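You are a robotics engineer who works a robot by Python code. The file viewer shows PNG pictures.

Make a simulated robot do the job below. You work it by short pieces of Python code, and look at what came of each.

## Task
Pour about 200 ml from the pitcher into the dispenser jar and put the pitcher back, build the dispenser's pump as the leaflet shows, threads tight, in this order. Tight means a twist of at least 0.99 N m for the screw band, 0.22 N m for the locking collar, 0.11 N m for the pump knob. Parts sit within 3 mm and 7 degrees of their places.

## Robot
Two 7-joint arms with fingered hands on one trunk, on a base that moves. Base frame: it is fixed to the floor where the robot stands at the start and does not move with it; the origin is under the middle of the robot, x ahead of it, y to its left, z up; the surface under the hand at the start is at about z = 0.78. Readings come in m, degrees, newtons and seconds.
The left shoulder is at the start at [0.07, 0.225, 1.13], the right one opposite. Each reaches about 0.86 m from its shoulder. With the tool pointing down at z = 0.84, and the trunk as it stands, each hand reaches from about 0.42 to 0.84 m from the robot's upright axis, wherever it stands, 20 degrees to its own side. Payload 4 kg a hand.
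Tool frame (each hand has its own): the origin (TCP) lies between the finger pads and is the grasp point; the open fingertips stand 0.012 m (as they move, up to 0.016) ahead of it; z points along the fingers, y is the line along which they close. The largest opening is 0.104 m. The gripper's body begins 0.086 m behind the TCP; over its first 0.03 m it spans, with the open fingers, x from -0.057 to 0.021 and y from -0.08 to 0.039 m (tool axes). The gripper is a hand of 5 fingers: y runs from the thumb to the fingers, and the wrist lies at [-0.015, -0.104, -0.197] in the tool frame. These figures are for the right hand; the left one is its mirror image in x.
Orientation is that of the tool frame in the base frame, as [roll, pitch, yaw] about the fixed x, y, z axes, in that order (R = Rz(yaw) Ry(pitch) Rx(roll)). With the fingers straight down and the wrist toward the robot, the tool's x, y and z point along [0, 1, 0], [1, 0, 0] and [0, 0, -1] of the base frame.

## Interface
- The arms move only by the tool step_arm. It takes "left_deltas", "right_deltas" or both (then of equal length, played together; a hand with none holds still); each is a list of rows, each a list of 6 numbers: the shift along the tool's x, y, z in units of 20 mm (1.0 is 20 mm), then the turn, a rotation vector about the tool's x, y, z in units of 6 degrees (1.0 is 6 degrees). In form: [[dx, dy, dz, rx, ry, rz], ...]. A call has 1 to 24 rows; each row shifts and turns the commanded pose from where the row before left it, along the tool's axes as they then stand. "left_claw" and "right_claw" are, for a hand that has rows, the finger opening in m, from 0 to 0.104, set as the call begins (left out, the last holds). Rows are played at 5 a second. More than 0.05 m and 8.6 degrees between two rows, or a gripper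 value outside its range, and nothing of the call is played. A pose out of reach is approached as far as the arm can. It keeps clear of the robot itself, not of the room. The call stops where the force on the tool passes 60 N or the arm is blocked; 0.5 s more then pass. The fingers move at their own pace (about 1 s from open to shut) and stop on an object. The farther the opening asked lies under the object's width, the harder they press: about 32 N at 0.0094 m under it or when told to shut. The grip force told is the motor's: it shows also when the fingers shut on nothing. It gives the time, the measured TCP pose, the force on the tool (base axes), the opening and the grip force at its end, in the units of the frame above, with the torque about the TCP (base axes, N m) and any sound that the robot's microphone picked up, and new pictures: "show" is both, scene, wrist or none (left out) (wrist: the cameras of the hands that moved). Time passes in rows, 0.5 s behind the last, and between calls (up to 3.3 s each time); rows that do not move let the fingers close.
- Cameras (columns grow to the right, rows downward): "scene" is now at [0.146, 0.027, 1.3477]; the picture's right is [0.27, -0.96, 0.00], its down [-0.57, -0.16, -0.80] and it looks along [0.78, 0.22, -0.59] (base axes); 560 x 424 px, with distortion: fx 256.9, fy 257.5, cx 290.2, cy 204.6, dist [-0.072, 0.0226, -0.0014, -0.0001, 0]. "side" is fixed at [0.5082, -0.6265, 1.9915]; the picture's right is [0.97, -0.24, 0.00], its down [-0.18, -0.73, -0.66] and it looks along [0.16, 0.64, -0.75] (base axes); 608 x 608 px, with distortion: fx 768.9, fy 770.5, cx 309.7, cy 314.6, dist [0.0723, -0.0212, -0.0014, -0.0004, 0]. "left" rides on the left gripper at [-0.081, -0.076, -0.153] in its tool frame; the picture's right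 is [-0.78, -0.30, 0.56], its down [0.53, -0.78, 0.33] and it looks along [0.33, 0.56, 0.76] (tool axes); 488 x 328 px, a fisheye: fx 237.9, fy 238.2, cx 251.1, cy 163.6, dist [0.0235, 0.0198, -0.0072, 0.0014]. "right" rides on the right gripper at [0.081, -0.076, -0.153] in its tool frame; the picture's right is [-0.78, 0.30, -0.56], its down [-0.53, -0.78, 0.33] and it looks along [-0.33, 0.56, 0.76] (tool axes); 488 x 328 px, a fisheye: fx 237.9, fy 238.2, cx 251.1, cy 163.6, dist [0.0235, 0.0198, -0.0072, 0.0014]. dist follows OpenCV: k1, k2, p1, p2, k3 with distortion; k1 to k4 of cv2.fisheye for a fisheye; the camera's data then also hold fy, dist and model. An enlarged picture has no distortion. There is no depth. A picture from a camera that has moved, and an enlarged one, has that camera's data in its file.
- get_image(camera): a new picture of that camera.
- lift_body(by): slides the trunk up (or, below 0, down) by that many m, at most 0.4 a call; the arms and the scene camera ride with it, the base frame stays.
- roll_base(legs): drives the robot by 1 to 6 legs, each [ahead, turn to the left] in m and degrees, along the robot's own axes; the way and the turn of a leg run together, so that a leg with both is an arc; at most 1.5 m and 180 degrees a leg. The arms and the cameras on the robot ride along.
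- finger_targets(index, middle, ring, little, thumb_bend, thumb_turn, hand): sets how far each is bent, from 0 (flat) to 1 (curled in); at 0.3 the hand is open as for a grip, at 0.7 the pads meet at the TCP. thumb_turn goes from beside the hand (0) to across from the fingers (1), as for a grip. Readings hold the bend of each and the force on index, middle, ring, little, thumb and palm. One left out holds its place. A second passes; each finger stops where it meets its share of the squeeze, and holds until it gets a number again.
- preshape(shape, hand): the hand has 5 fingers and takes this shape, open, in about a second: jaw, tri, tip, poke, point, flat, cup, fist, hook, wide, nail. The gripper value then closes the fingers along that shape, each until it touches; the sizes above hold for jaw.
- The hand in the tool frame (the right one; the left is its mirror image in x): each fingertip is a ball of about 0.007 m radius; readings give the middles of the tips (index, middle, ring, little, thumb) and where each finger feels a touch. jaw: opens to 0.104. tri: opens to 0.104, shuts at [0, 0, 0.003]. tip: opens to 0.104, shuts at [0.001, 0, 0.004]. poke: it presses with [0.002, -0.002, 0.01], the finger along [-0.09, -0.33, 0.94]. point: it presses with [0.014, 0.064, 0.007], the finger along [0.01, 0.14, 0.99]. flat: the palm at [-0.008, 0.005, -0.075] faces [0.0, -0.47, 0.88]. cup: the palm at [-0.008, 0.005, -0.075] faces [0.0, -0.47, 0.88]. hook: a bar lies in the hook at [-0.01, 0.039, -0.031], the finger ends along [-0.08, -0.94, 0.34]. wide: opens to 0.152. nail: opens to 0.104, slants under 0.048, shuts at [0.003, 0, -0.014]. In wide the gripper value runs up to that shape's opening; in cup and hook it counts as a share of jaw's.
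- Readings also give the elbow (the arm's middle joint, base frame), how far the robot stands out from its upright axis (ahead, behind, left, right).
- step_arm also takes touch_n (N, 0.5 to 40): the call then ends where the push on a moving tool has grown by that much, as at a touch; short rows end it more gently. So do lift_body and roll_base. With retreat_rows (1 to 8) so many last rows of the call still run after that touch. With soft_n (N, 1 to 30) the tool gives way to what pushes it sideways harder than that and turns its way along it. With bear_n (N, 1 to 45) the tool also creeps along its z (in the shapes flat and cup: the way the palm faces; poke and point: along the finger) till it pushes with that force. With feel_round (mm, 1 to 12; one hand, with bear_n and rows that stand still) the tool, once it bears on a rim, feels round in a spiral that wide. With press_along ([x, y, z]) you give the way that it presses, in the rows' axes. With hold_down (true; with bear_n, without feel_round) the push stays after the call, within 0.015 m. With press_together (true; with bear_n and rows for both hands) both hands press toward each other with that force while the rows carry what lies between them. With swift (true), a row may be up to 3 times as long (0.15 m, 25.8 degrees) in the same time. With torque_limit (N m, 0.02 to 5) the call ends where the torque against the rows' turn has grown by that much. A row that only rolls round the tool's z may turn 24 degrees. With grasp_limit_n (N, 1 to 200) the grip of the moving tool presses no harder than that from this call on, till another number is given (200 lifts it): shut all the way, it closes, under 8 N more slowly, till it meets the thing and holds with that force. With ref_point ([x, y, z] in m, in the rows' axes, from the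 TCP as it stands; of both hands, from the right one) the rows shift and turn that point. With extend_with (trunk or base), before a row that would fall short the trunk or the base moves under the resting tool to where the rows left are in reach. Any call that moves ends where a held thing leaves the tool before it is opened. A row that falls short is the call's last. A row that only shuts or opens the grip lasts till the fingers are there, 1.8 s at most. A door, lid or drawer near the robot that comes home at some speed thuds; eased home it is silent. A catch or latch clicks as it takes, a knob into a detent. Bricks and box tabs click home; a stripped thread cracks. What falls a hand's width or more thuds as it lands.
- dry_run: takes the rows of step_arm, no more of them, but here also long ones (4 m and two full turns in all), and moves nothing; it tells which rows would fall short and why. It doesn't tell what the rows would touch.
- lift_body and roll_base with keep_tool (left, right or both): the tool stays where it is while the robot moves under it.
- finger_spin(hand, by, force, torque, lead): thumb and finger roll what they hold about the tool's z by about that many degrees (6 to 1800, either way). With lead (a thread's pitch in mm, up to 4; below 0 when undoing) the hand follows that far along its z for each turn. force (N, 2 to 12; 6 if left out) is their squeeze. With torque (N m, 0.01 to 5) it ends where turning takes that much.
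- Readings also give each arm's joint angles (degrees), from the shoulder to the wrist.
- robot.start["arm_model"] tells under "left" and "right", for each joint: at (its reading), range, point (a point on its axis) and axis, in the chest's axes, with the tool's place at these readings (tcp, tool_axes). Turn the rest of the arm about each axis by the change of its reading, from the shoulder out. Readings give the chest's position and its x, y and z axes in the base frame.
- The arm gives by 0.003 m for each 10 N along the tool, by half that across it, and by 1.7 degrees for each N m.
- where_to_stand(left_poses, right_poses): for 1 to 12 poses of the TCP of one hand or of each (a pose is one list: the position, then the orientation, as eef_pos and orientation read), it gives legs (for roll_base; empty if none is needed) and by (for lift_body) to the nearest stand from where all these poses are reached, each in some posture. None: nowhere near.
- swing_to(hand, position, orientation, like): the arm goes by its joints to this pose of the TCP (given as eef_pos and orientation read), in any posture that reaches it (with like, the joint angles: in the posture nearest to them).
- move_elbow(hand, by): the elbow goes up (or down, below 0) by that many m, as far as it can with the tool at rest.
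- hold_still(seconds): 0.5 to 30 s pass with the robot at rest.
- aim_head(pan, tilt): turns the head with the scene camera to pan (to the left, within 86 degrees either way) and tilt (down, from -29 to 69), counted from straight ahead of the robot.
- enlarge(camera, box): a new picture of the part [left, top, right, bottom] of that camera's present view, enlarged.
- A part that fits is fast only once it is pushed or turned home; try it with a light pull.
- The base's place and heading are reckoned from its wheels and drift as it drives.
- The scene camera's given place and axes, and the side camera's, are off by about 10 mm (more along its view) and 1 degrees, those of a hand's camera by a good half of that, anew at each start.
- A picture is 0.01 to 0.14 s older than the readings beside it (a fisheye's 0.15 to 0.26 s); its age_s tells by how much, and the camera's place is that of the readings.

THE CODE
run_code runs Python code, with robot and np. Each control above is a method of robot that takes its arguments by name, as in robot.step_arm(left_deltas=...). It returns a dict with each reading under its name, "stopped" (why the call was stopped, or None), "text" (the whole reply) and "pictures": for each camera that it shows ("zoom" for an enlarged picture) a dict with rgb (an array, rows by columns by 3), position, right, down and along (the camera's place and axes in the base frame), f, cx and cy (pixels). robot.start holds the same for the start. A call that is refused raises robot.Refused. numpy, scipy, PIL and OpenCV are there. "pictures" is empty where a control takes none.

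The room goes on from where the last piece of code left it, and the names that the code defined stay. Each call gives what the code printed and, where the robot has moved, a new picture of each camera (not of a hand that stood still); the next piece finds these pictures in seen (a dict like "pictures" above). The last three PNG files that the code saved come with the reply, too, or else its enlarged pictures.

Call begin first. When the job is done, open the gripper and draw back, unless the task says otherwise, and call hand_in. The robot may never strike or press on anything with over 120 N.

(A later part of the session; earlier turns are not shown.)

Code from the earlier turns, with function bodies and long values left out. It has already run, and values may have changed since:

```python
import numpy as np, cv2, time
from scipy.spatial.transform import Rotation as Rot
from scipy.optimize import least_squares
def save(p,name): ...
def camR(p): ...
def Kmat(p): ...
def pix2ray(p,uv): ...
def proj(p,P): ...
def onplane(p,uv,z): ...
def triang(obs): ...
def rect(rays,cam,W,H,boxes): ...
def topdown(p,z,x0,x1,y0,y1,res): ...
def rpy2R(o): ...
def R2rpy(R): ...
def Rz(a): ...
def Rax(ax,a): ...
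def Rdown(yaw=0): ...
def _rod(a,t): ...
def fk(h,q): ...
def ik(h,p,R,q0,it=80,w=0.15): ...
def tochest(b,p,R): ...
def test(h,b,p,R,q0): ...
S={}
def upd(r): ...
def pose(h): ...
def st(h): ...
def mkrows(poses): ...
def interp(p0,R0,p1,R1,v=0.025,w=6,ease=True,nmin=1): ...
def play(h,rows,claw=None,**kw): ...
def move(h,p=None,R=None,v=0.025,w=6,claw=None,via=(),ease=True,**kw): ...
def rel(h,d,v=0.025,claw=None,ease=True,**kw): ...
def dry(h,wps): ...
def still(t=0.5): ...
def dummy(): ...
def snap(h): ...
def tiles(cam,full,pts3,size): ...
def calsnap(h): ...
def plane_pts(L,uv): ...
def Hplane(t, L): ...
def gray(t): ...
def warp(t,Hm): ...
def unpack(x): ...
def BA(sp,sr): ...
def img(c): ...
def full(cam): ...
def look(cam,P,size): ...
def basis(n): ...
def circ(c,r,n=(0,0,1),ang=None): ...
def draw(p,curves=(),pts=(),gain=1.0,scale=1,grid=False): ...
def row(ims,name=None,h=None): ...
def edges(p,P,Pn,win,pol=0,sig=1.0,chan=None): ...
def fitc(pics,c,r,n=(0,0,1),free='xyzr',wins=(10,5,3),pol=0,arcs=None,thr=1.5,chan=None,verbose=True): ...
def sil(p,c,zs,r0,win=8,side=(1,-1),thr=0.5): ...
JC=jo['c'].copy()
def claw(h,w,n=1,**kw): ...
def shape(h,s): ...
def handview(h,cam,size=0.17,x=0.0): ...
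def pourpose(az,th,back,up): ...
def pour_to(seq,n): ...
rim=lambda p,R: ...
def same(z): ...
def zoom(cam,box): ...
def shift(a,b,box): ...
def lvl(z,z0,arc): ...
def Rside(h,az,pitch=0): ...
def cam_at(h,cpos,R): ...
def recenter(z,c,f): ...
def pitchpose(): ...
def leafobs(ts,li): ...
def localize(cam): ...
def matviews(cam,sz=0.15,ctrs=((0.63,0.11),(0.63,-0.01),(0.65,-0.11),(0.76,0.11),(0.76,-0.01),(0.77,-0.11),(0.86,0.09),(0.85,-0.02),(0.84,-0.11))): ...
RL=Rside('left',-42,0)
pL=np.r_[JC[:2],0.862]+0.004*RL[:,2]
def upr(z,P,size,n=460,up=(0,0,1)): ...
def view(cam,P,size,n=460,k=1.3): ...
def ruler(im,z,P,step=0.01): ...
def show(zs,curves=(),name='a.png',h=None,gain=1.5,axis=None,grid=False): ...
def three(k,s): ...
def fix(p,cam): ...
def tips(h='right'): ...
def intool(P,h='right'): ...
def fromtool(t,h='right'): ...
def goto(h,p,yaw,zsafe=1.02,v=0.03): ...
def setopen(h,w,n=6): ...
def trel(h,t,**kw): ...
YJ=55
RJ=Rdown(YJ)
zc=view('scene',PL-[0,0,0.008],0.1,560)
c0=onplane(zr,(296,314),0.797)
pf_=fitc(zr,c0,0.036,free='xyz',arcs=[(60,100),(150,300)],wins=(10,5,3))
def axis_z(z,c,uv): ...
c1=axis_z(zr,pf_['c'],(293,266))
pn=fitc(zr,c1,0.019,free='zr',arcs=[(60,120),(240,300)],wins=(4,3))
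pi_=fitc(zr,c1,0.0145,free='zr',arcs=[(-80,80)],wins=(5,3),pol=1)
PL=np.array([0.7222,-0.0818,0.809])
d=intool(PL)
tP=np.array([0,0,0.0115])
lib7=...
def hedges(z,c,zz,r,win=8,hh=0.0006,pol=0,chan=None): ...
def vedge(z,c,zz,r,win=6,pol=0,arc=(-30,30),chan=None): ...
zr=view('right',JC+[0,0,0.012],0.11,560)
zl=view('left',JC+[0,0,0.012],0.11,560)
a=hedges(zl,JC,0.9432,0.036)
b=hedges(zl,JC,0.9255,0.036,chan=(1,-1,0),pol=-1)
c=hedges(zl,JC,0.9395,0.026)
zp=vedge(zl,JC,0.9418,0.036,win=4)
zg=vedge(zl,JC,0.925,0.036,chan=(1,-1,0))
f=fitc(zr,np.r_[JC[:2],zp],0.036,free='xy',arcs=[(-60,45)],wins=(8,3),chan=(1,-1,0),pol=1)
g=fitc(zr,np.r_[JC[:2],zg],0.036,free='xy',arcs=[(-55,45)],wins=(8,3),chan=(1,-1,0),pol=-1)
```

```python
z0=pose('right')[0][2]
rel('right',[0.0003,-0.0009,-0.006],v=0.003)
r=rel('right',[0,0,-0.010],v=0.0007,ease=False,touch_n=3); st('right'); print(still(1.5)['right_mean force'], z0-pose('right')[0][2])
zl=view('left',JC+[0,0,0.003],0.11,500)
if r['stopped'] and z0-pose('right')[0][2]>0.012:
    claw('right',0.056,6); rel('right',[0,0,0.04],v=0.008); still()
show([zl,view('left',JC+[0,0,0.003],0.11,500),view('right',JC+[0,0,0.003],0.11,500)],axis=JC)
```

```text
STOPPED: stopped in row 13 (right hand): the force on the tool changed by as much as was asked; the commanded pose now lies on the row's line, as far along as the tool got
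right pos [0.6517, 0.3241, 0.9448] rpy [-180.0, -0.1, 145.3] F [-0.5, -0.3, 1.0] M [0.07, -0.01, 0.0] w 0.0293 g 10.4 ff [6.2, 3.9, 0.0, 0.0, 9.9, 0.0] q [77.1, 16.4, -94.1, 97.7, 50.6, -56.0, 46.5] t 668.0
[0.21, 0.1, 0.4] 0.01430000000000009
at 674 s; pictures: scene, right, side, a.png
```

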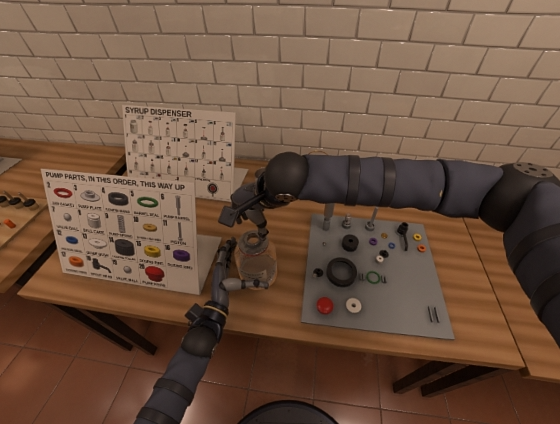

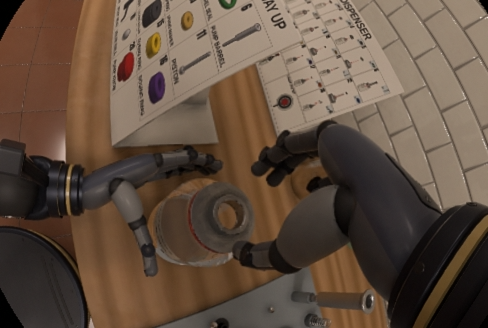

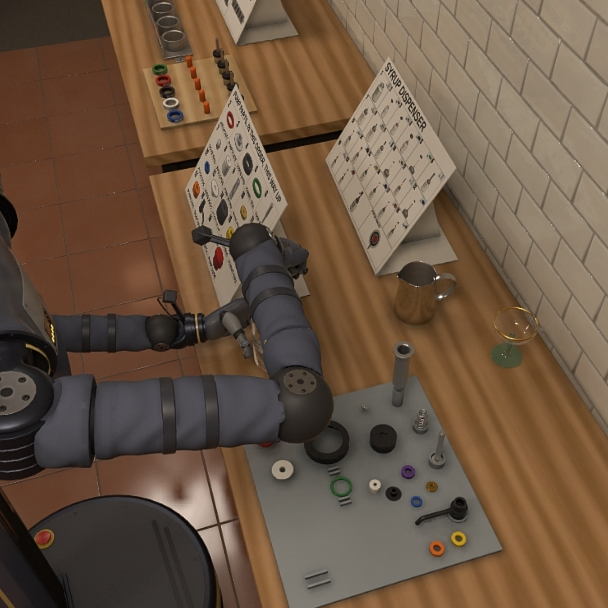

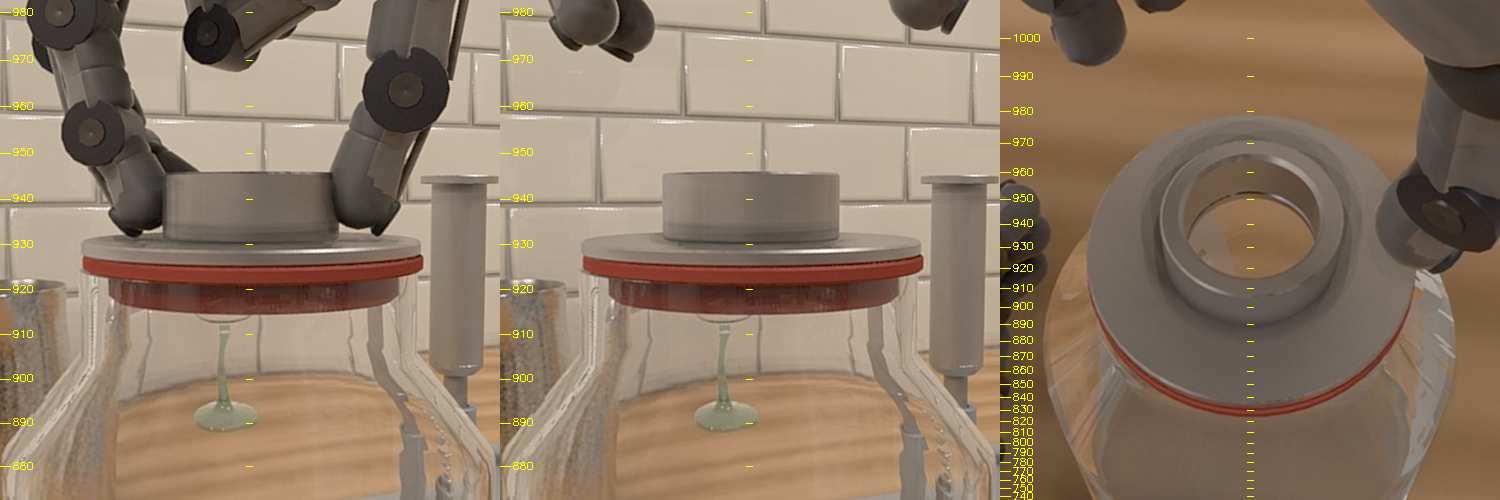

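```python
print(intool(np.r_[JC[:2],0.862],'left'))
move('left',pL,RL,v=0.004,touch_n=3); claw('left',0.125,5); st('left'); print(tips('left'),intool(np.r_[JC[:2],0.862],'left'))
zc=look('scene',JC-[0,0,0.06],0.2)
claw('left',0.08,12,grasp_limit_n=4); st('left'); print(S['left_touch'])
claw('left',0.07,5,grasp_limit_n=15); st('left'); print(still(2)['left_mean force'],S['left_touch'])
show([zc,same(zc),view('left',JC+[0,0,0.003],0.11,420)])
```

```text
[-0.0008 -0.0005  0.0115]
left pos [0.6543, 0.323, 0.8633] rpy [80.3, 89.9, 38.4] F [0.5, 0.6, 0.1] M [-0.02, -0.02, 0.02] w 0.124 g 0.0 ff [0.0, 0.0, 0.0, 0.1, 0.1, 0.0] q [-13.2, 4.5, -13.0, 92.6, -6.5, 11.6, 97.5] t 677.8
[[-0.0056  0.069  -0.0043]
 [ 0.0112  0.0694 -0.0021]
 [ 0.0278  0.0705 -0.0061]
 [ 0.0424  0.0645 -0.0227]
 [ 0.0009 -0.0707 -0.0039]] [ 0.0013 -0.0002 -0.0041]
left pos [0.6541, 0.323, 0.8607] rpy [62.9, 89.7, 21.1] F [-0.4, 2.2, -0.5] M [0.0, -0.06, -0.01] w 0.106 g 4.0 ff [8.0, 0.1, 1.6, 0.0, 8.5, 0.1] q [-13.2, 4.5, -13.0, 92.5, -6.5, 11.7, 97.6] t 680.6
[[-0.0075, 0.046, -0.025], None, [0.0281, 0.0494, -0.0028], None, [-0.0005, -0.0514, -0.0245]]
left pos [0.6538, 0.3222, 0.8613] rpy [100.5, 89.4, 58.6] F [-3.0, 0.2, 1.2] M [0.1, -0.08, 0.1] w 0.0966 g 15.0 ff [14.5, 3.9, 4.5, 0.8, 27.0, 0.0] q [-13.3, 4.4, -13.0, 92.4, -6.7, 11.8, 97.3] t 681.8
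[-3.35, -1.0, 0.09] [[-0.0083, 0.0475, -0.024], [0.011, 0.0505, 0.0039], [0.028, 0.0508, -0.0033], [0.0442, 0.0471, -0.0243], [-0.0008, -0.0484, -0.0239]]
at 684 s; pictures: scene, left, side, a.png
```

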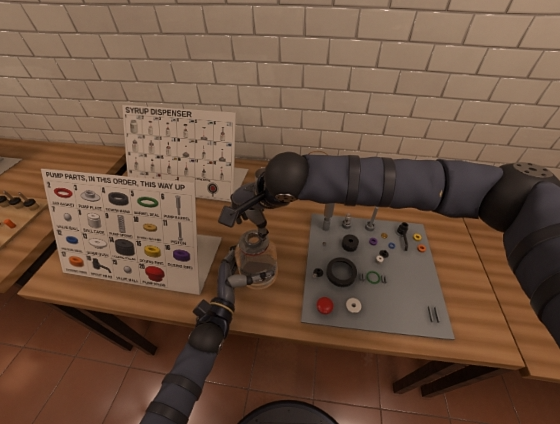

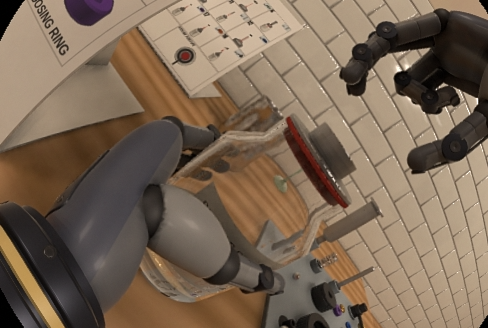

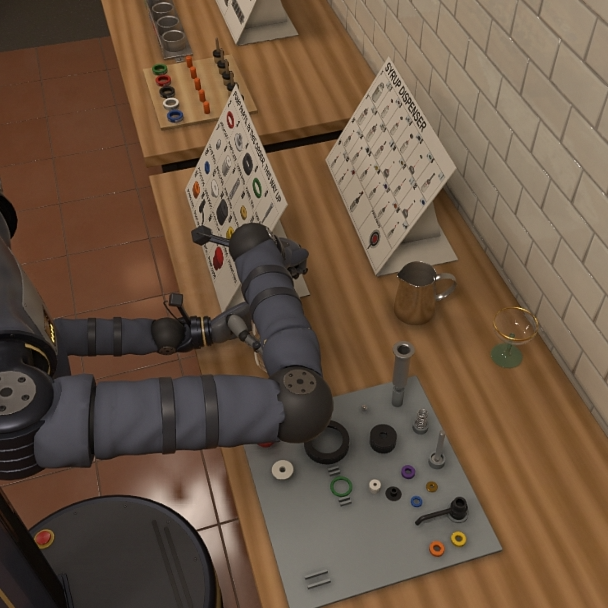

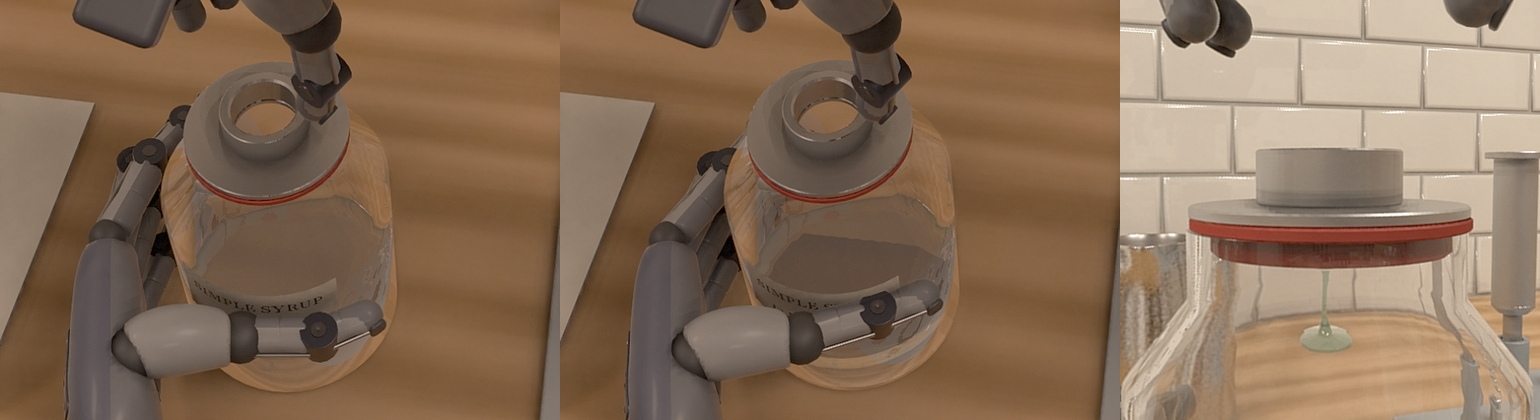

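```python
claw('left',0.125,6); still()
zr=view('right',JC+[0,0,0.003],0.11,500)
g=fitc(zr,JC,0.036,free='xy',arcs=[(-55,45)],wins=(10,3),chan=(1,-1,0),pol=-1)
zl=view('left',JC+[0,0,0.003],0.11,500); print(hedges(zl,JC,0.90,0.0365,win=8), intool(np.r_[g['c'][:2],0.862],'left'))
trel('left',[0,0,-0.0085],v=0.003)
claw('left',0.08,12,grasp_limit_n=4); st('left'); print(S['left_touch'])
claw('left',0.07,5,grasp_limit_n=15); st('left'); print(still(2)['left_mean force'],S['left_touch'])
show([zc,same(zc),view('left',JC+[0,0,0.003],0.11,420)])
```

```text
circle c [0.6512 0.3241 0.9258] r 36.00 tilt [0. 0.] inl 51/51 med 0.13
(np.float64(0.0009273732389415146), np.float64(0.0367310979137273), array([-0.2414, -0.9704,  0.    ])) [-0.0002 -0.0009 -0.0046]
left pos [0.6491, 0.3295, 0.8625] rpy [89.7, 89.7, 48.1] F [-1.2, 2.5, -0.2] M [0.09, -0.03, 0.08] w 0.1035 g 4.1 ff [4.7, 1.8, 0.2, 1.9, 6.1, 0.0] q [-14.2, 5.3, -12.6, 93.4, -6.2, 11.9, 97.7] t 691.2
[[-0.0068, 0.0463, -0.0147], [0.0111, 0.0508, 0.0047], None, [0.0426, 0.0453, -0.0149], [-0.0009, -0.0488, -0.0164]]
left pos [0.6485, 0.3278, 0.8616] rpy [81.8, 89.6, 39.9] F [-0.5, 0.7, -0.1] M [0.02, -0.1, 0.01] w 0.1026 g 14.8 ff [14.4, 4.0, 0.7, 1.0, 19.9, 0.0] q [-14.1, 5.4, -12.8, 93.3, -6.2, 12.0, 97.8] t 692.4
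[-1.17, 0.6, -0.14] [[-0.0062, 0.0467, -0.0135], [0.0106, 0.0499, 0.0052], [0.0266, 0.0495, 0.0007], [0.0433, 0.0456, -0.0141], [-0.0005, -0.0479, -0.016]]
at 694 s; pictures: scene, left, side, a.png
```

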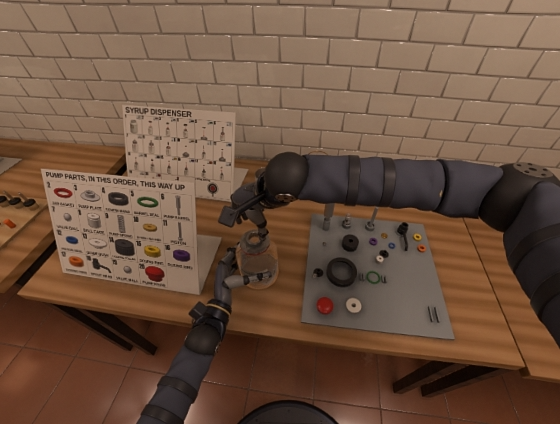

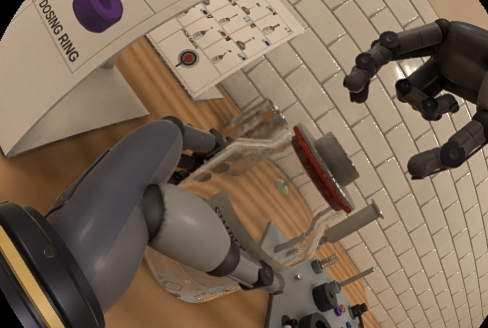

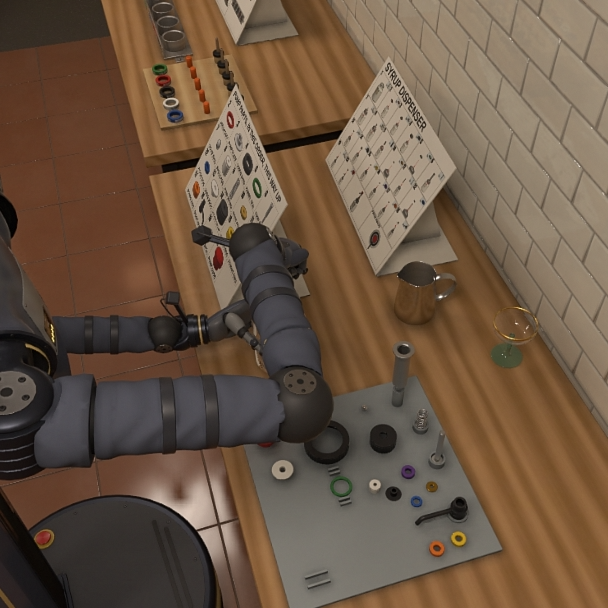

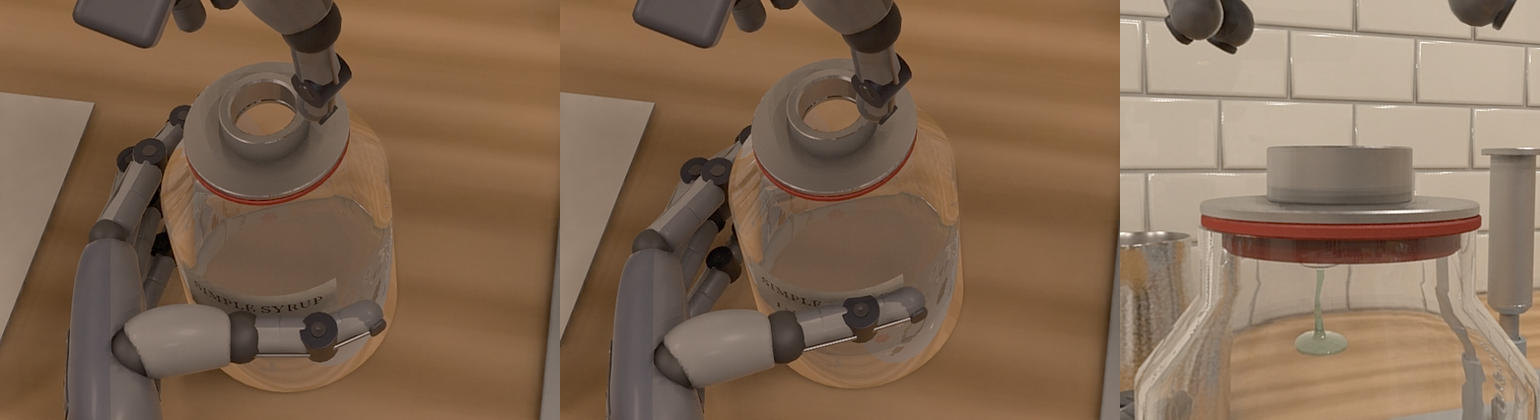

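```python
setopen('right',0.098)
BD=np.array([0.6896,0.100,0.8075])
goto('right',BD+[0,0,0.03],15,zsafe=0.99); still(); st('right'); print(tips()[[0,1,4]])
zr=view('right',BD,0.15,560)
f=fitc(zr,BD,0.0412,free='xyz',pol=1,arcs=[(90,270)]); f1=fitc(zr,f['c'],0.02925,free='xyz',pol=-1,arcs=[(-90,90)]); print(intool(f['c']),intool(f1['c']))
T=[circ(np.r_[fromtool(t)[:2],0.795],0.008) for t in tips()[[0,1,4]]]
show([zr,view('side',BD,0.2,560)],[f['P'],f1['P']]+T)
```

```text
right pos [0.6885, 0.1001, 0.8381] rpy [179.9, 0.0, 105.0] F [-0.1, 0.0, -0.2] M [0.04, 0.0, -0.02] w 0.0956 g 0.1 ff [0.1, 0.1, 0.0, 0.0, 0.0, 0.0] q [63.0, 43.4, -97.9, 110.0, 22.6, -62.9, 82.7] t 701.1
[[ 0.0087  0.054   0.0039]
 [-0.0088  0.0558  0.004 ]
 [ 0.     -0.0574  0.0024]]
circle c [0.6902 0.0986 0.8063] r 41.20 tilt [0. 0.] inl 74/76 med 0.02
circle c [0.6908 0.0984 0.8051] r 29.25 tilt [0. 0.] inl 74/78 med 0.25
[-0.0019  0.0012  0.0318] [-0.0023  0.0017  0.0331]
at 701 s; pictures: scene, right, side, a.png
```

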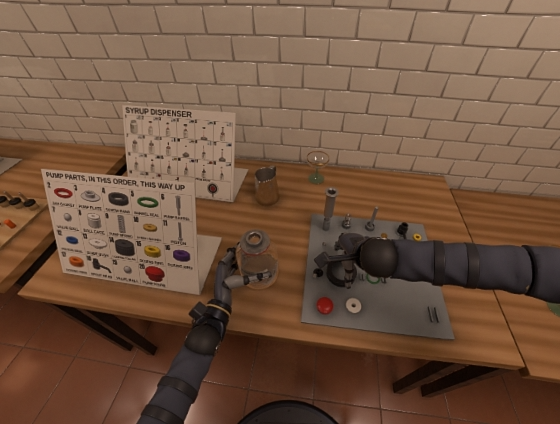

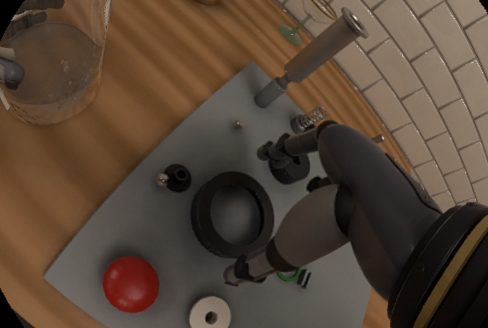

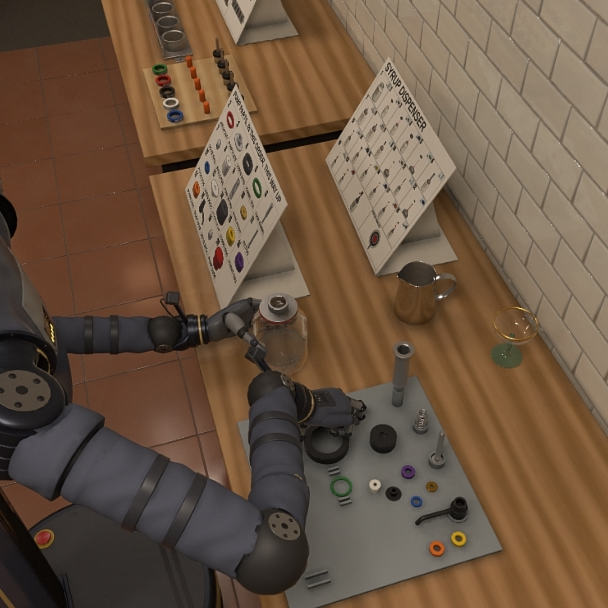

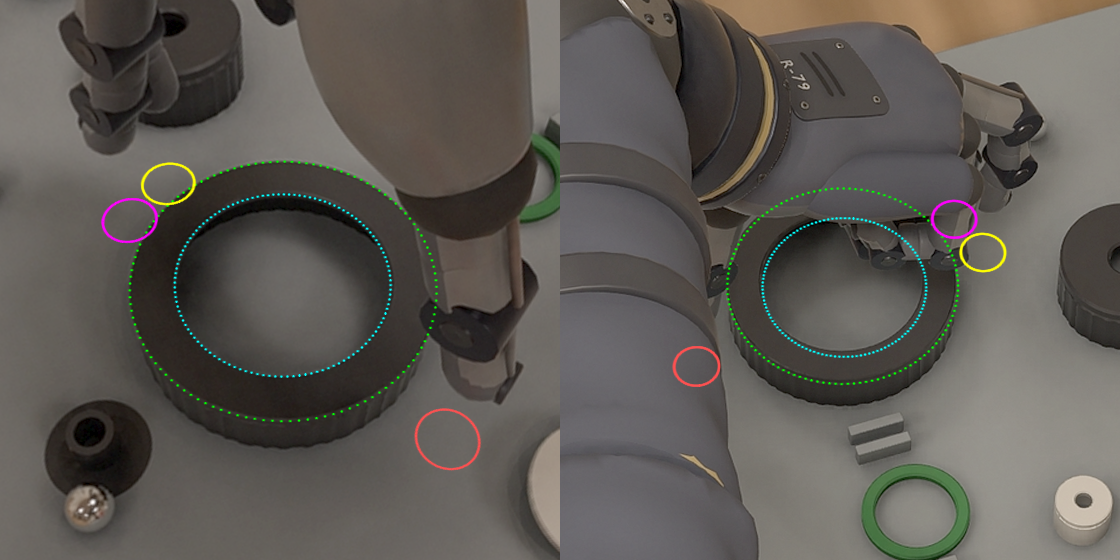

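```python
trel('right',[-0.0017,0.001,0.012],v=0.006)
r=rel('right',[0,0,-0.0245],v=0.003,touch_n=2.5); st('right')
claw('right',0.06,8,grasp_limit_n=12); st('right'); print(tips()[[0,1,4]],S['right_touch'])
rel('right',[0,0,0.03],v=0.006); print(still(2)['right_mean force'])
tB=np.array([0,0,-0.005])
goto('right',JC+[0.002,-0.002,0.045]-RJ@tB,YJ,zsafe=1.0); still(); st('right'); print(tips()[[0,1,4]])
zr=view('right',JC+[0,0,0.025],0.12,560); zl=view('left',JC+[0,0,0.025],0.12,560)
f1=fitc(zr,fromtool(tB),0.02925,free='xyzab',pol=-1,arcs=[(-90,90)],wins=(14,6,3)); print(intool(f1['c']))
show([zr,zl],[f1['P'],circ(f1['c'],0.0412,f1['n'])],axis=JC)
```

```text
right pos [0.6888, 0.0978, 0.801] rpy [179.9, 0.0, 105.0] F [-0.7, -0.5, -0.5] M [-0.01, 0.0, 0.01] w 0.0956 g 0.1 ff [0.0, 0.1, 0.1, 0.1, 0.0, 0.0] q [58.9, 41.8, -98.3, 105.0, 18.5, -59.4, 83.8] t 705.0
right pos [0.6888, 0.098, 0.8011] rpy [179.9, 0.0, 105.0] F [-1.3, 0.5, -0.3] M [-0.02, -0.01, 0.01] w 0.076 g 12.5 ff [5.3, 6.0, 0.1, 0.0, 10.8, 0.0] q [58.9, 41.8, -98.3, 105.0, 18.5, -59.4, 83.8] t 707.4
[[ 0.0092  0.0457  0.0046]
 [-0.0093  0.0452  0.004 ]
 [ 0.0007 -0.0433  0.0032]] [[0.0077, 0.0422, 0.0044], [-0.0078, 0.0406, 0.0037], None, None, [0.0008, -0.0389, 0.003]]
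[-0.01, -0.04, -0.26]
right pos [0.6543, 0.3248, 0.9656] rpy [179.9, 0.1, 144.9] F [0.5, -0.4, 0.3] M [-0.01, 0.0, -0.02] w 0.076 g 11.4 ff [5.7, 5.1, 0.0, 0.1, 10.6, 0.1] q [77.9, 16.8, -91.9, 98.7, 52.0, -58.3, 45.9] t 716.6
[[ 0.0092  0.0457  0.0046]
 [-0.0093  0.0452  0.004 ]
 [ 0.0008 -0.0442  0.0028]]
circle c [0.6534 0.3211 0.9604] r 29.25 tilt [17.  20.9] inl 27/36 med 0.40
[-0.0014 -0.0036  0.0052]
at 717 s; pictures: scene, right, side, a.png
```

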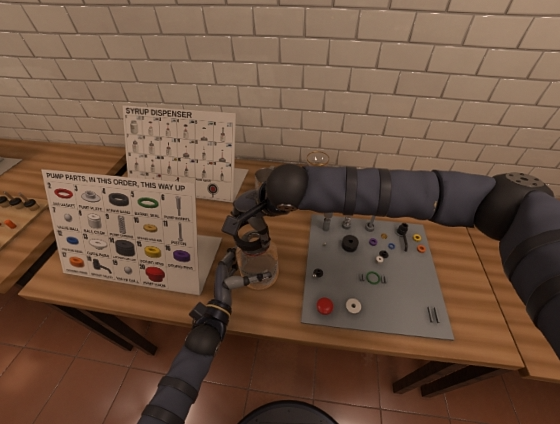

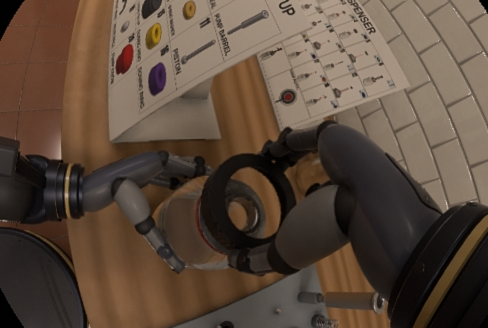

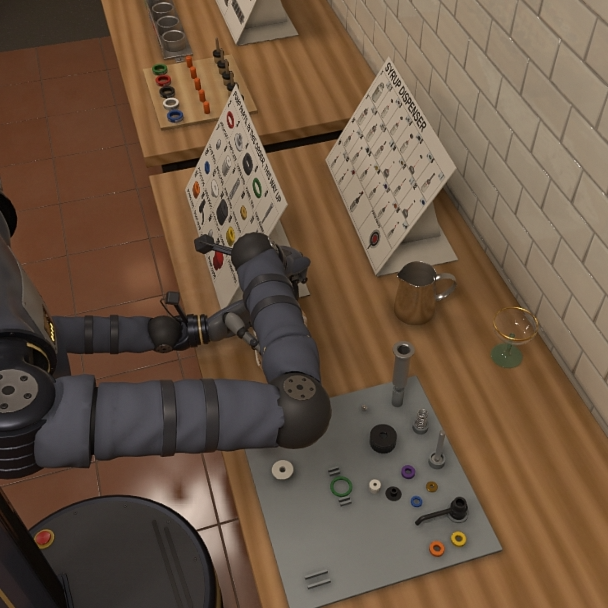

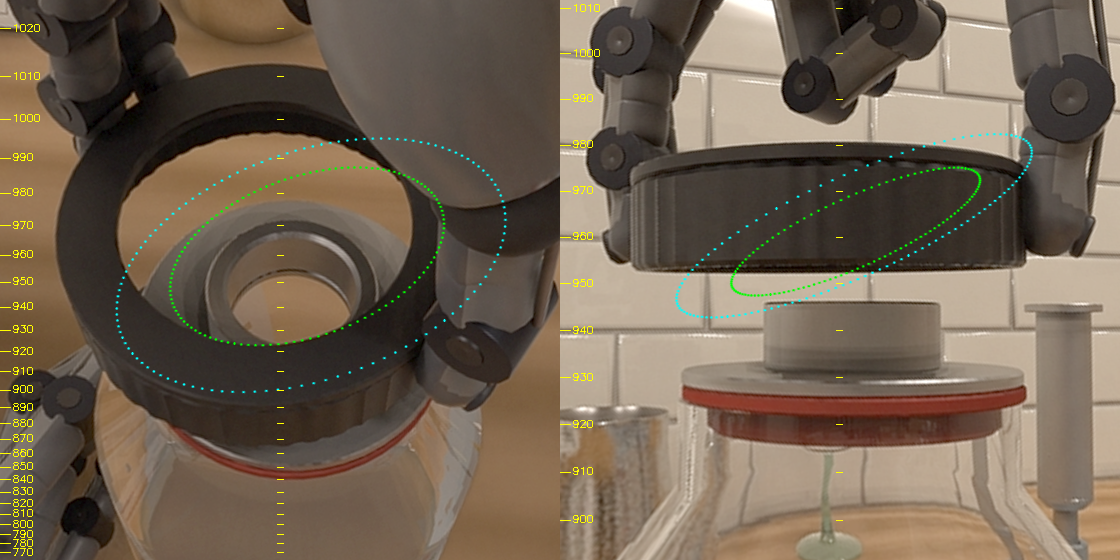

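```python
c0,e=triang([(zr,(256,222)),(zl,(268,176))]);print(c0,e,intool(c0))
f1=fitc(zr,c0,0.02925,free='xyzab',pol=-1,arcs=[(-100,100)],wins=(14,6,3)); 
f2=fitc(zr,f1['c'],0.0412,n=f1['n'],free='xyzab',pol=1,arcs=[(130,290)],wins=(8,4,3)); print(intool(f1['c']),intool(f2['c']))
JC2=JC+[0.002,-0.003,0]
g=fitc(zr,JC2,0.036,free='xy',arcs=[(-45,45)],wins=(10,3),chan=(1,-1,0),pol=-1)
print(hedges(zl,JC2,0.9265,0.036,chan=(1,-1,0),pol=-1,win=12),hedges(zl,JC2+[0,0.005,0],0.958,0.0412,win=12))
show([zr,zl],[f1['P'],f2['P'],g['P'],circ(f2['c']-0.019*f2['n'],0.0412,f2['n'])])
```

```text
[0.6489 0.3293 0.9728] [0.000612447198813904, 0.0006124471988138959] [ 0.007   0.0006 -0.0072]
circle c [0.6528 0.3289 0.9694] r 29.25 tilt [0.6 1.3] inl 95/96 med 0.25
circle c [0.6588 0.3327 0.9636] r 41.20 tilt [-4.   3.9] inl 55/58 med 0.13
[ 0.0036  0.0025 -0.0038] [0.0009 0.009  0.002 ]
circle c [0.6525 0.3231 0.9258] r 36.00 tilt [0. 0.] inl 46/46 med 0.04
(np.float64(0.0006183015812347383), np.float64(0.03624848373943573), array([-0.2778, -0.9606,  0.    ])) (np.float64(-0.0001261032711040376), np.float64(0.04137217139614137), array([-0.2506, -0.9681,  0.    ]))
at 717 s; pictures: a.png
```

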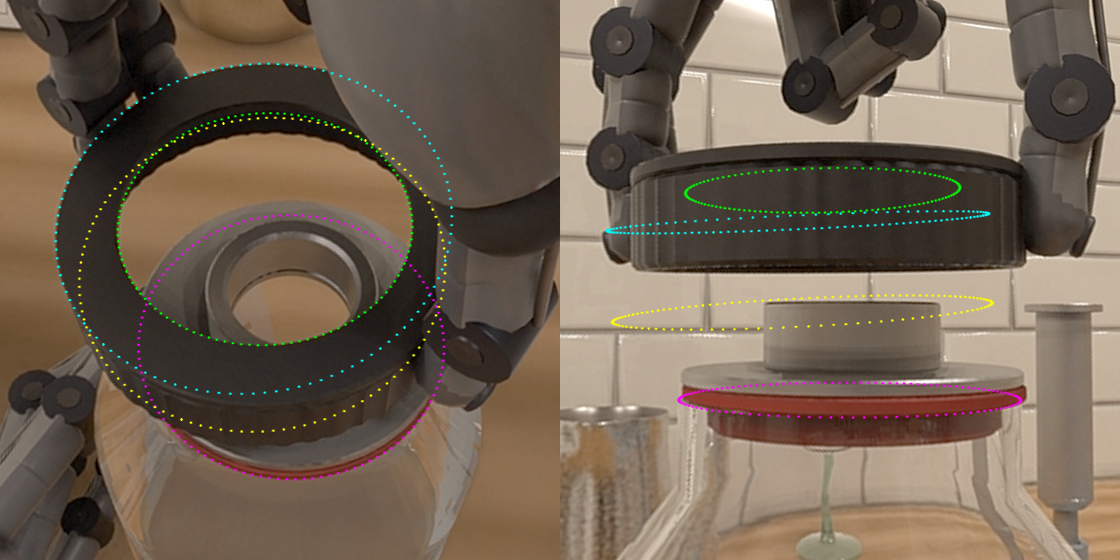

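```python
lib8=r'''
def fitbody(ob,c,n=(0,0,1),free='xyzab',wins=(8,4,2.5),thr=1.2,verbose=True):
    """ob: list of (picture, radius, height along the axis, arcs, pol[, chan])"""
    x=np.r_[c,np.array(n[:2],float)/n[2]].astype(float); fi=[i for i,k in enumerate('xyzab') if k in free]
    def cc(x,r,dz,ang):
        nn=np.r_[x[3:],1];nn/=np.linalg.norm(nn);return circ(x[:3]+dz*nn,r,nn,ang)
    for win in wins:
        D=[]
        for o in ob:
            p,r,dz,arcs,pol=o[:5];ch=o[5] if len(o)>5 else None
            az=np.degrees(np.arctan2(*(p['position']-x[:3])[1::-1]))
            for a0,a1 in arcs:
                ang=az+np.arange(a0,a1+0.1,2.)
                q,nn,e,ok=edges(p,cc(x,r,dz,ang),cc(x,r+0.0005,dz,ang),win,pol,chan=ch);ok&=e>thr
                if ok.any(): D.append((p,r,dz,ang[ok],q[ok],nn[ok]))
        def res(y,split=False):
            z=x.copy();z[fi]=y;o=[np.sum((proj(p,cc(z,r,dz,a))-q)*nn,axis=1) for p,r,dz,a,q,nn in D]
            return o if split else np.concatenate(o)
        y=x[fi]
        for fs in (win/2,1.0): y=least_squares(res,y,loss='cauchy',f_scale=fs,x_scale=[0.001 if i<3 else 0.05 for i in fi]).x
        x[fi]=y
    nn=np.r_[x[3:],1];nn/=np.linalg.norm(nn)
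    if verbose: print('body c',np.round(x[:3]*1000,2),'tilt',np.round(np.degrees(np.arctan(x[3:])),2),'res',[(len(e),round(float(np.median(e)),1),round(float(np.median(abs(e))),1)) for e in res(y,True)])
    return dict(c=x[:3].copy(),n=nn,P=[cc(x,r,dz,None) for r,dz in sorted(set((o[1],o[2]) for o in ob))])
def shifted(z,d):
    z=dict(z);z['position']=z['position']+np.array(d);return z
def level(n,about,h='right',d=(0,0,0),v=0.003):
    """turn the hand so that n becomes vertical, about the point 'about', and shift by d"""
    p,R=pose(h);Q=Rot.from_rotvec(np.cross(n,[0,0,1])).as_matrix()
    return play(h,mkrows(interp(p,R,about+Q@(p-about)+np.array(d),Q@R,v,1.5)))
'''
open('lib8.py','w').write(lib8); exec(lib8)
def bandmeas(c0,n0):
    zr=view('right',JC2+[0,0,0.02],0.12,560); zl=view('left',JC2+[0,0,0.02],0.12,560)
    g=fitc(zr,JC2,0.036,free='xy',arcs=[(-40,40)],wins=(10,3),chan=(1,-1,0),pol=-1)
    off,rr,l=hedges(zl,g['c'],0.9265,0.036,chan=(1,-1,0),pol=-1,win=12); zg=vedge(zl,g['c']+off*l,0.925,0.036,chan=(1,-1,0),pol=-1)
    print('left reg',off*1000,rr,zg); zl=shifted(zl,-off*l+[0,0,0.9258-zg])
    b=fitbody([(zr,0.02925,0,[(-95,95)],-1),(zr,0.0412,0,[(150,290)],1),(zl,0.0412,0,[(-60,60)],0),(zl,0.0412,-0.019,[(130,230)],0)],c0,n0,wins=(10,5,3))
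    bot=b['c']-0.019*b['n']; print('offset',(g['c']-bot)*1000, hedges(zl,bot,bot[2]+0.003,0.0412,win=10)[:2])
    show([zr,zl],b['P']+[g['P']]); return g,b
g,b=bandmeas([0.650,0.328,0.9725],[-0.043,0.02,1])
```

```text
circle c [0.6525 0.3231 0.9258] r 36.00 tilt [0. 0.] inl 41/41 med 0.01
left reg 0.9159746671941084 0.03609913008409818 0.9257747231321742
body c [651.54 328.38 972.48] tilt [-1.34  0.89] res [(73, 0.3, 0.6), (56, 0.8, 0.8), (61, 0.0, 0.3), (51, 0.2, 0.2)]
offset [  0.5355  -5.0085 -27.6813] (np.float64(-0.0006452201285566587), np.float64(0.04124009677872016))
at 717 s; pictures: a.png
```

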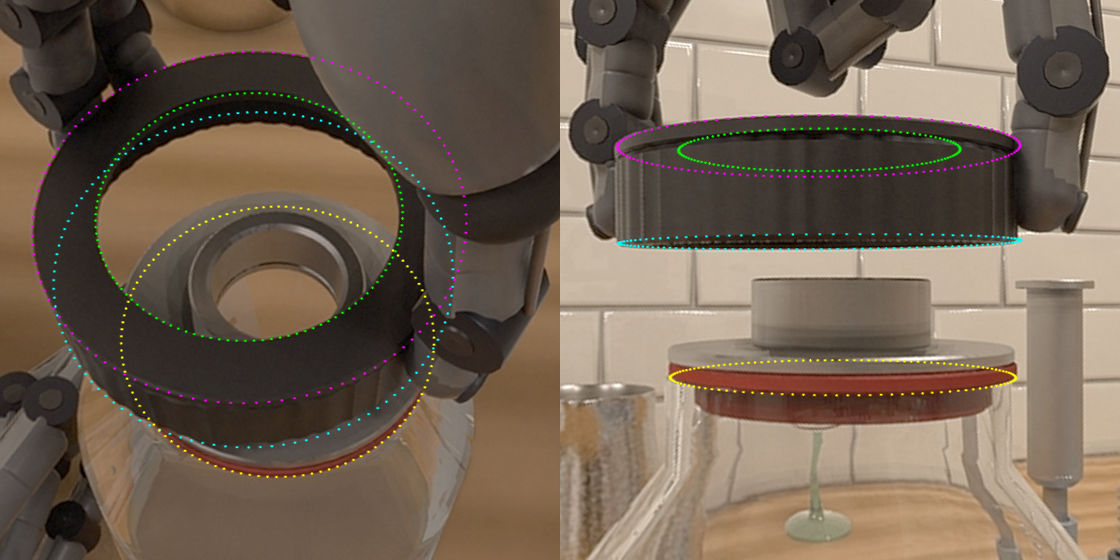

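```python
level(b['n'],b['c']-0.019*b['n'],d=(0.0005,-0.0047,0)); rel('right',[0,0,-0.014],v=0.004); still()
zr=view('right',JC2+[0,0,0.015],0.12,560); zl=view('left',JC2+[0,0,0.015],0.12,560)
c0=np.r_[g['c'][:2],0.9585]
off,rr,l=hedges(zl,g['c'],0.9265,0.036,chan=(1,-1,0),pol=-1,win=12); o2=hedges(zl,g['c'],0.943,0.0412,win=10); o3=hedges(zl,g['c'],0.912,0.0362,win=6); print(off,rr,o2[:2],o3[:2])
b=fitbody([(zr,0.02925,0,[(-95,95)],-1),(zr,0.0412,0,[(150,290)],1),(shifted(zl,-off*l),0.0412,0,[(-60,60)],0),(shifted(zl,-off*l),0.0412,-0.019,[(-60,60)],0)],c0,wins=(10,5,3))
nk=fitc(zr,np.r_[g['c'][:2],0.9458],0.0141,free='xy',arcs=[(-80,80)],wins=(8,3),pol=0)
show([zr,zl],b['P']+[nk['P']],axis=JC2)
```

```text
0.0008421801214781181 0.03607459219249959 (np.float64(-0.0002523260478916605), np.float64(0.04056468669417502)) (np.float64(7.614392042259759e-05), np.float64(0.03542515884404272))
body c [653.12 323.   958.13] tilt [0.45 0.13] res [(81, 0.2, 0.5), (58, -0.0, 0.2), (2, -2.3, 2.3), (61, 0.0, 0.1)]
circle c [0.6528 0.3228 0.9458] r 14.10 tilt [0. 0.] inl 79/79 med 0.16
at 720 s; pictures: scene, right, side, a.png
```

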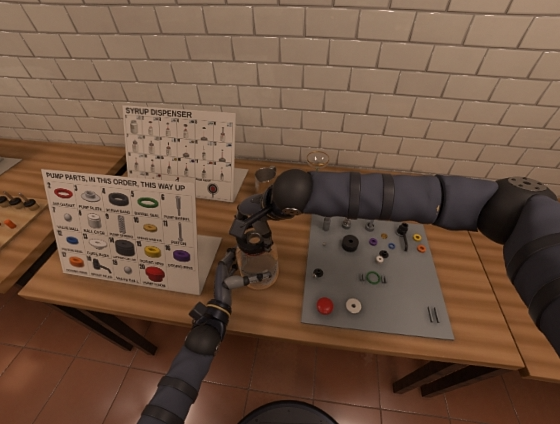

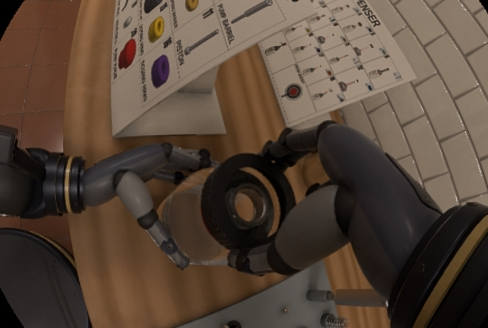

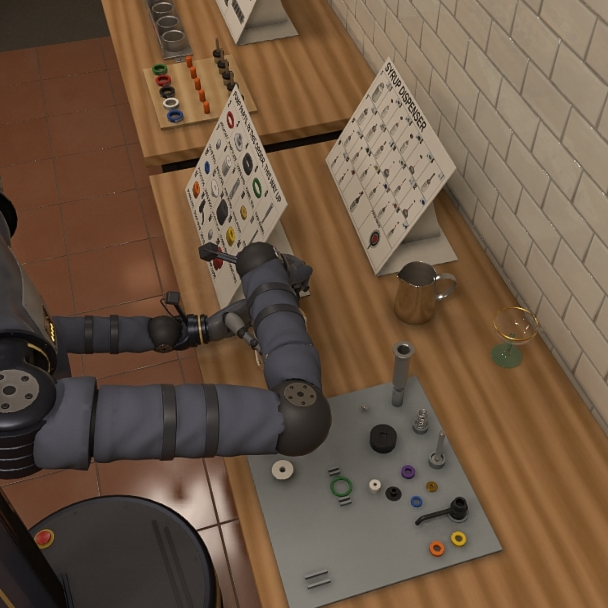

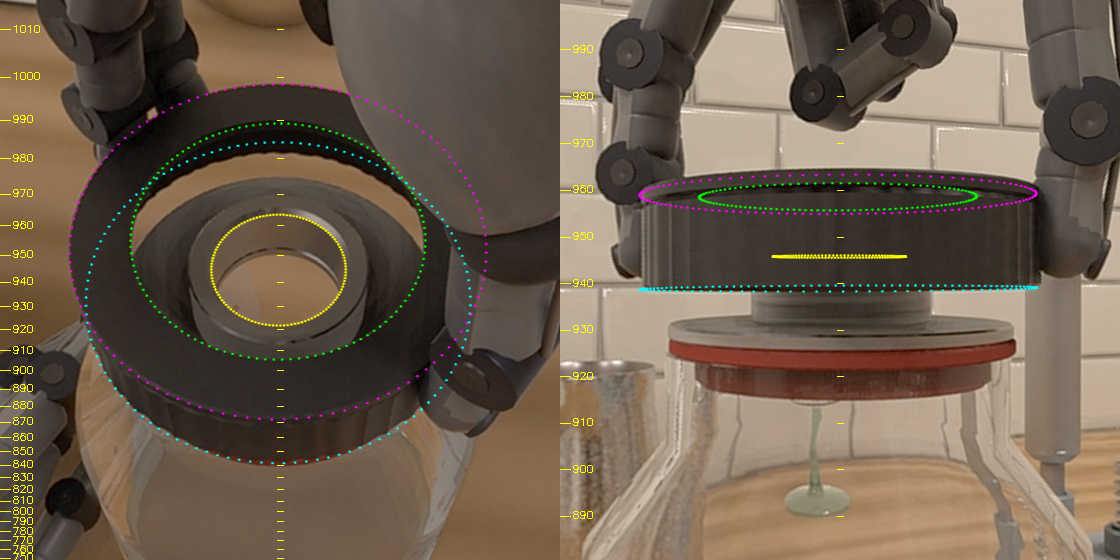

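```python
z0=pose('right')[0][2]
r=rel('right',[-0.0002,-0.0002,-0.024],v=0.001,ease=False,touch_n=3); st('right'); print(still(1.5)['right_mean force'], z0-pose('right')[0][2],S['left_mean force'])
show([view('right',JC2+[0,0,0.005],0.12,460),view('left',JC2+[0,0,0.005],0.12,560)],axis=JC2)
```

```text
STOPPED: stopped in row 18 (right hand): the force on the tool changed by as much as was asked; the commanded pose now lies on the row's line, as far along as the tool got
right pos [0.6537, 0.3184, 0.9352] rpy [-179.9, -1.5, 144.8] F [2.6, 0.2, -1.1] M [0.02, -0.06, 0.02] w 0.0747 g 12.4 ff [6.5, 5.9, 0.0, 0.0, 10.7, 0.0] q [75.2, 17.7, -93.6, 97.3, 50.4, -54.6, 45.7] t 724.2
[2.45, -0.83, -1.1] 0.017299999999999982 [-1.51, 0.82, 0.31]
at 726 s; pictures: scene, right, side, a.png
```

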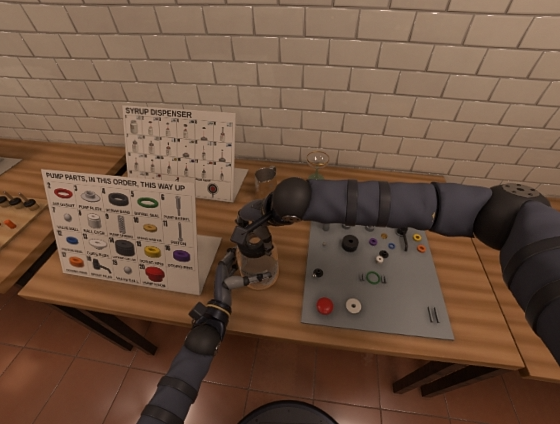

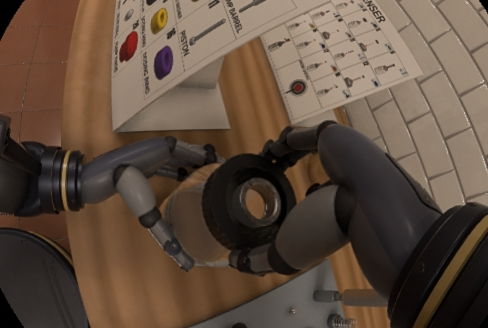

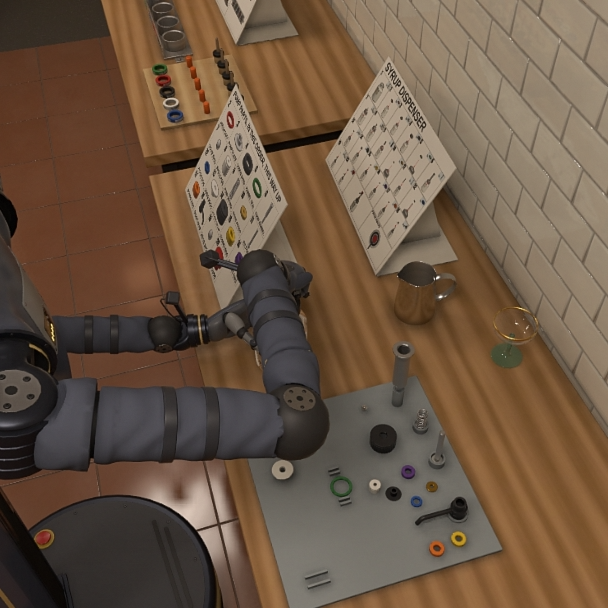

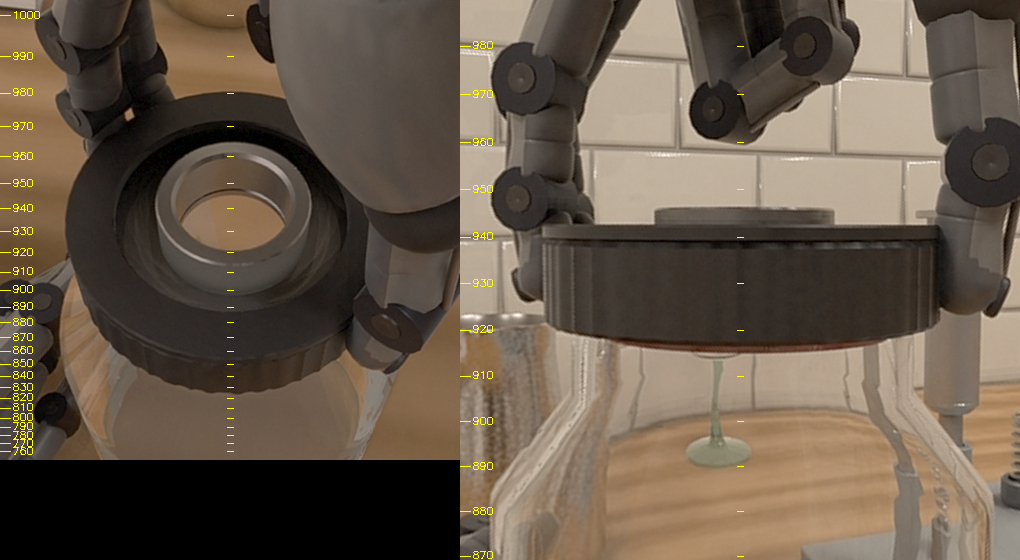

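```python
lib9=r'''
def yawof(h='right'):
    R=pose(h)[1]; return np.degrees(np.arctan2(R[1,1],R[0,1]))
def turn(C,dyaw,dz=0,w=5,h='right',**kw):
    p,R=pose(h);C=np.r_[C[:2],p[2]];n=int(np.ceil(abs(dyaw)/w));ps=[]
    for t in np.linspace(0,1,n+1):
        Q=Rz(dyaw*t);ps.append((C+Q@(p-C)+[0,0,dz*t],Q@R))
    return play(h,mkrows(ps),**kw)
def fm(h='right'):
    print(h[0],'yaw %.1f'%yawof(h),'z',S[h+'_eef_pos'][2],'F',S[h+'_wrist_force'],'M',S[h+'_moment'],'g',S[h+'_grasp_force'],'ff',S[h+'_finger forces'],'| L F',S['left_wrist_force'],'M',S['left_moment'])
'''
open('lib9.py','w').write(lib9); exec(lib9)
CA=np.array([0.6538,0.3228,0.94])
rel('right',[0.0006,-0.0002,-0.0004]); fm()
r=turn(CA,-48,dz=-0.0005,w=4,torque_limit=0.4); fm(); print(still(1.5)['right_mean force'])
def bandtop():
    zl=view('left',CA-[0,0,0.005],0.12,560); zt=vedge(zl,CA,BT[-1]-0.019,0.0412,win=12,arc=(-40,40))+0.019; BT.append(zt); print('band top %.2f'%(zt*1000)); return zl
BT=[0.9420]
show([view('right',JC2+[0,0,0.005],0.12,460),bandtop()],axis=CA)
```

```text
r yaw 54.8 z 0.9351 F [0.2, -1.1, 0.4] M [0.0, 0.02, -0.04] g 12.0 ff [6.1, 5.1, 0.1, 0.0, 11.1, 0.0] | L F [-0.7, 1.4, -0.3] M [0.1, -0.08, 0.02]
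r yaw 6.8 z 0.9352 F [-0.2, -3.3, -2.1] M [0.0, -0.01, 0.07] g 12.4 ff [6.1, 5.1, 0.1, 0.1, 12.0, 0.0] | L F [0.4, 3.5, 0.9] M [0.04, -0.04, 0.01]
[0.01, -3.27, -2.3]
band top 940.22
at 730 s; pictures: scene, right, side, a.png
```

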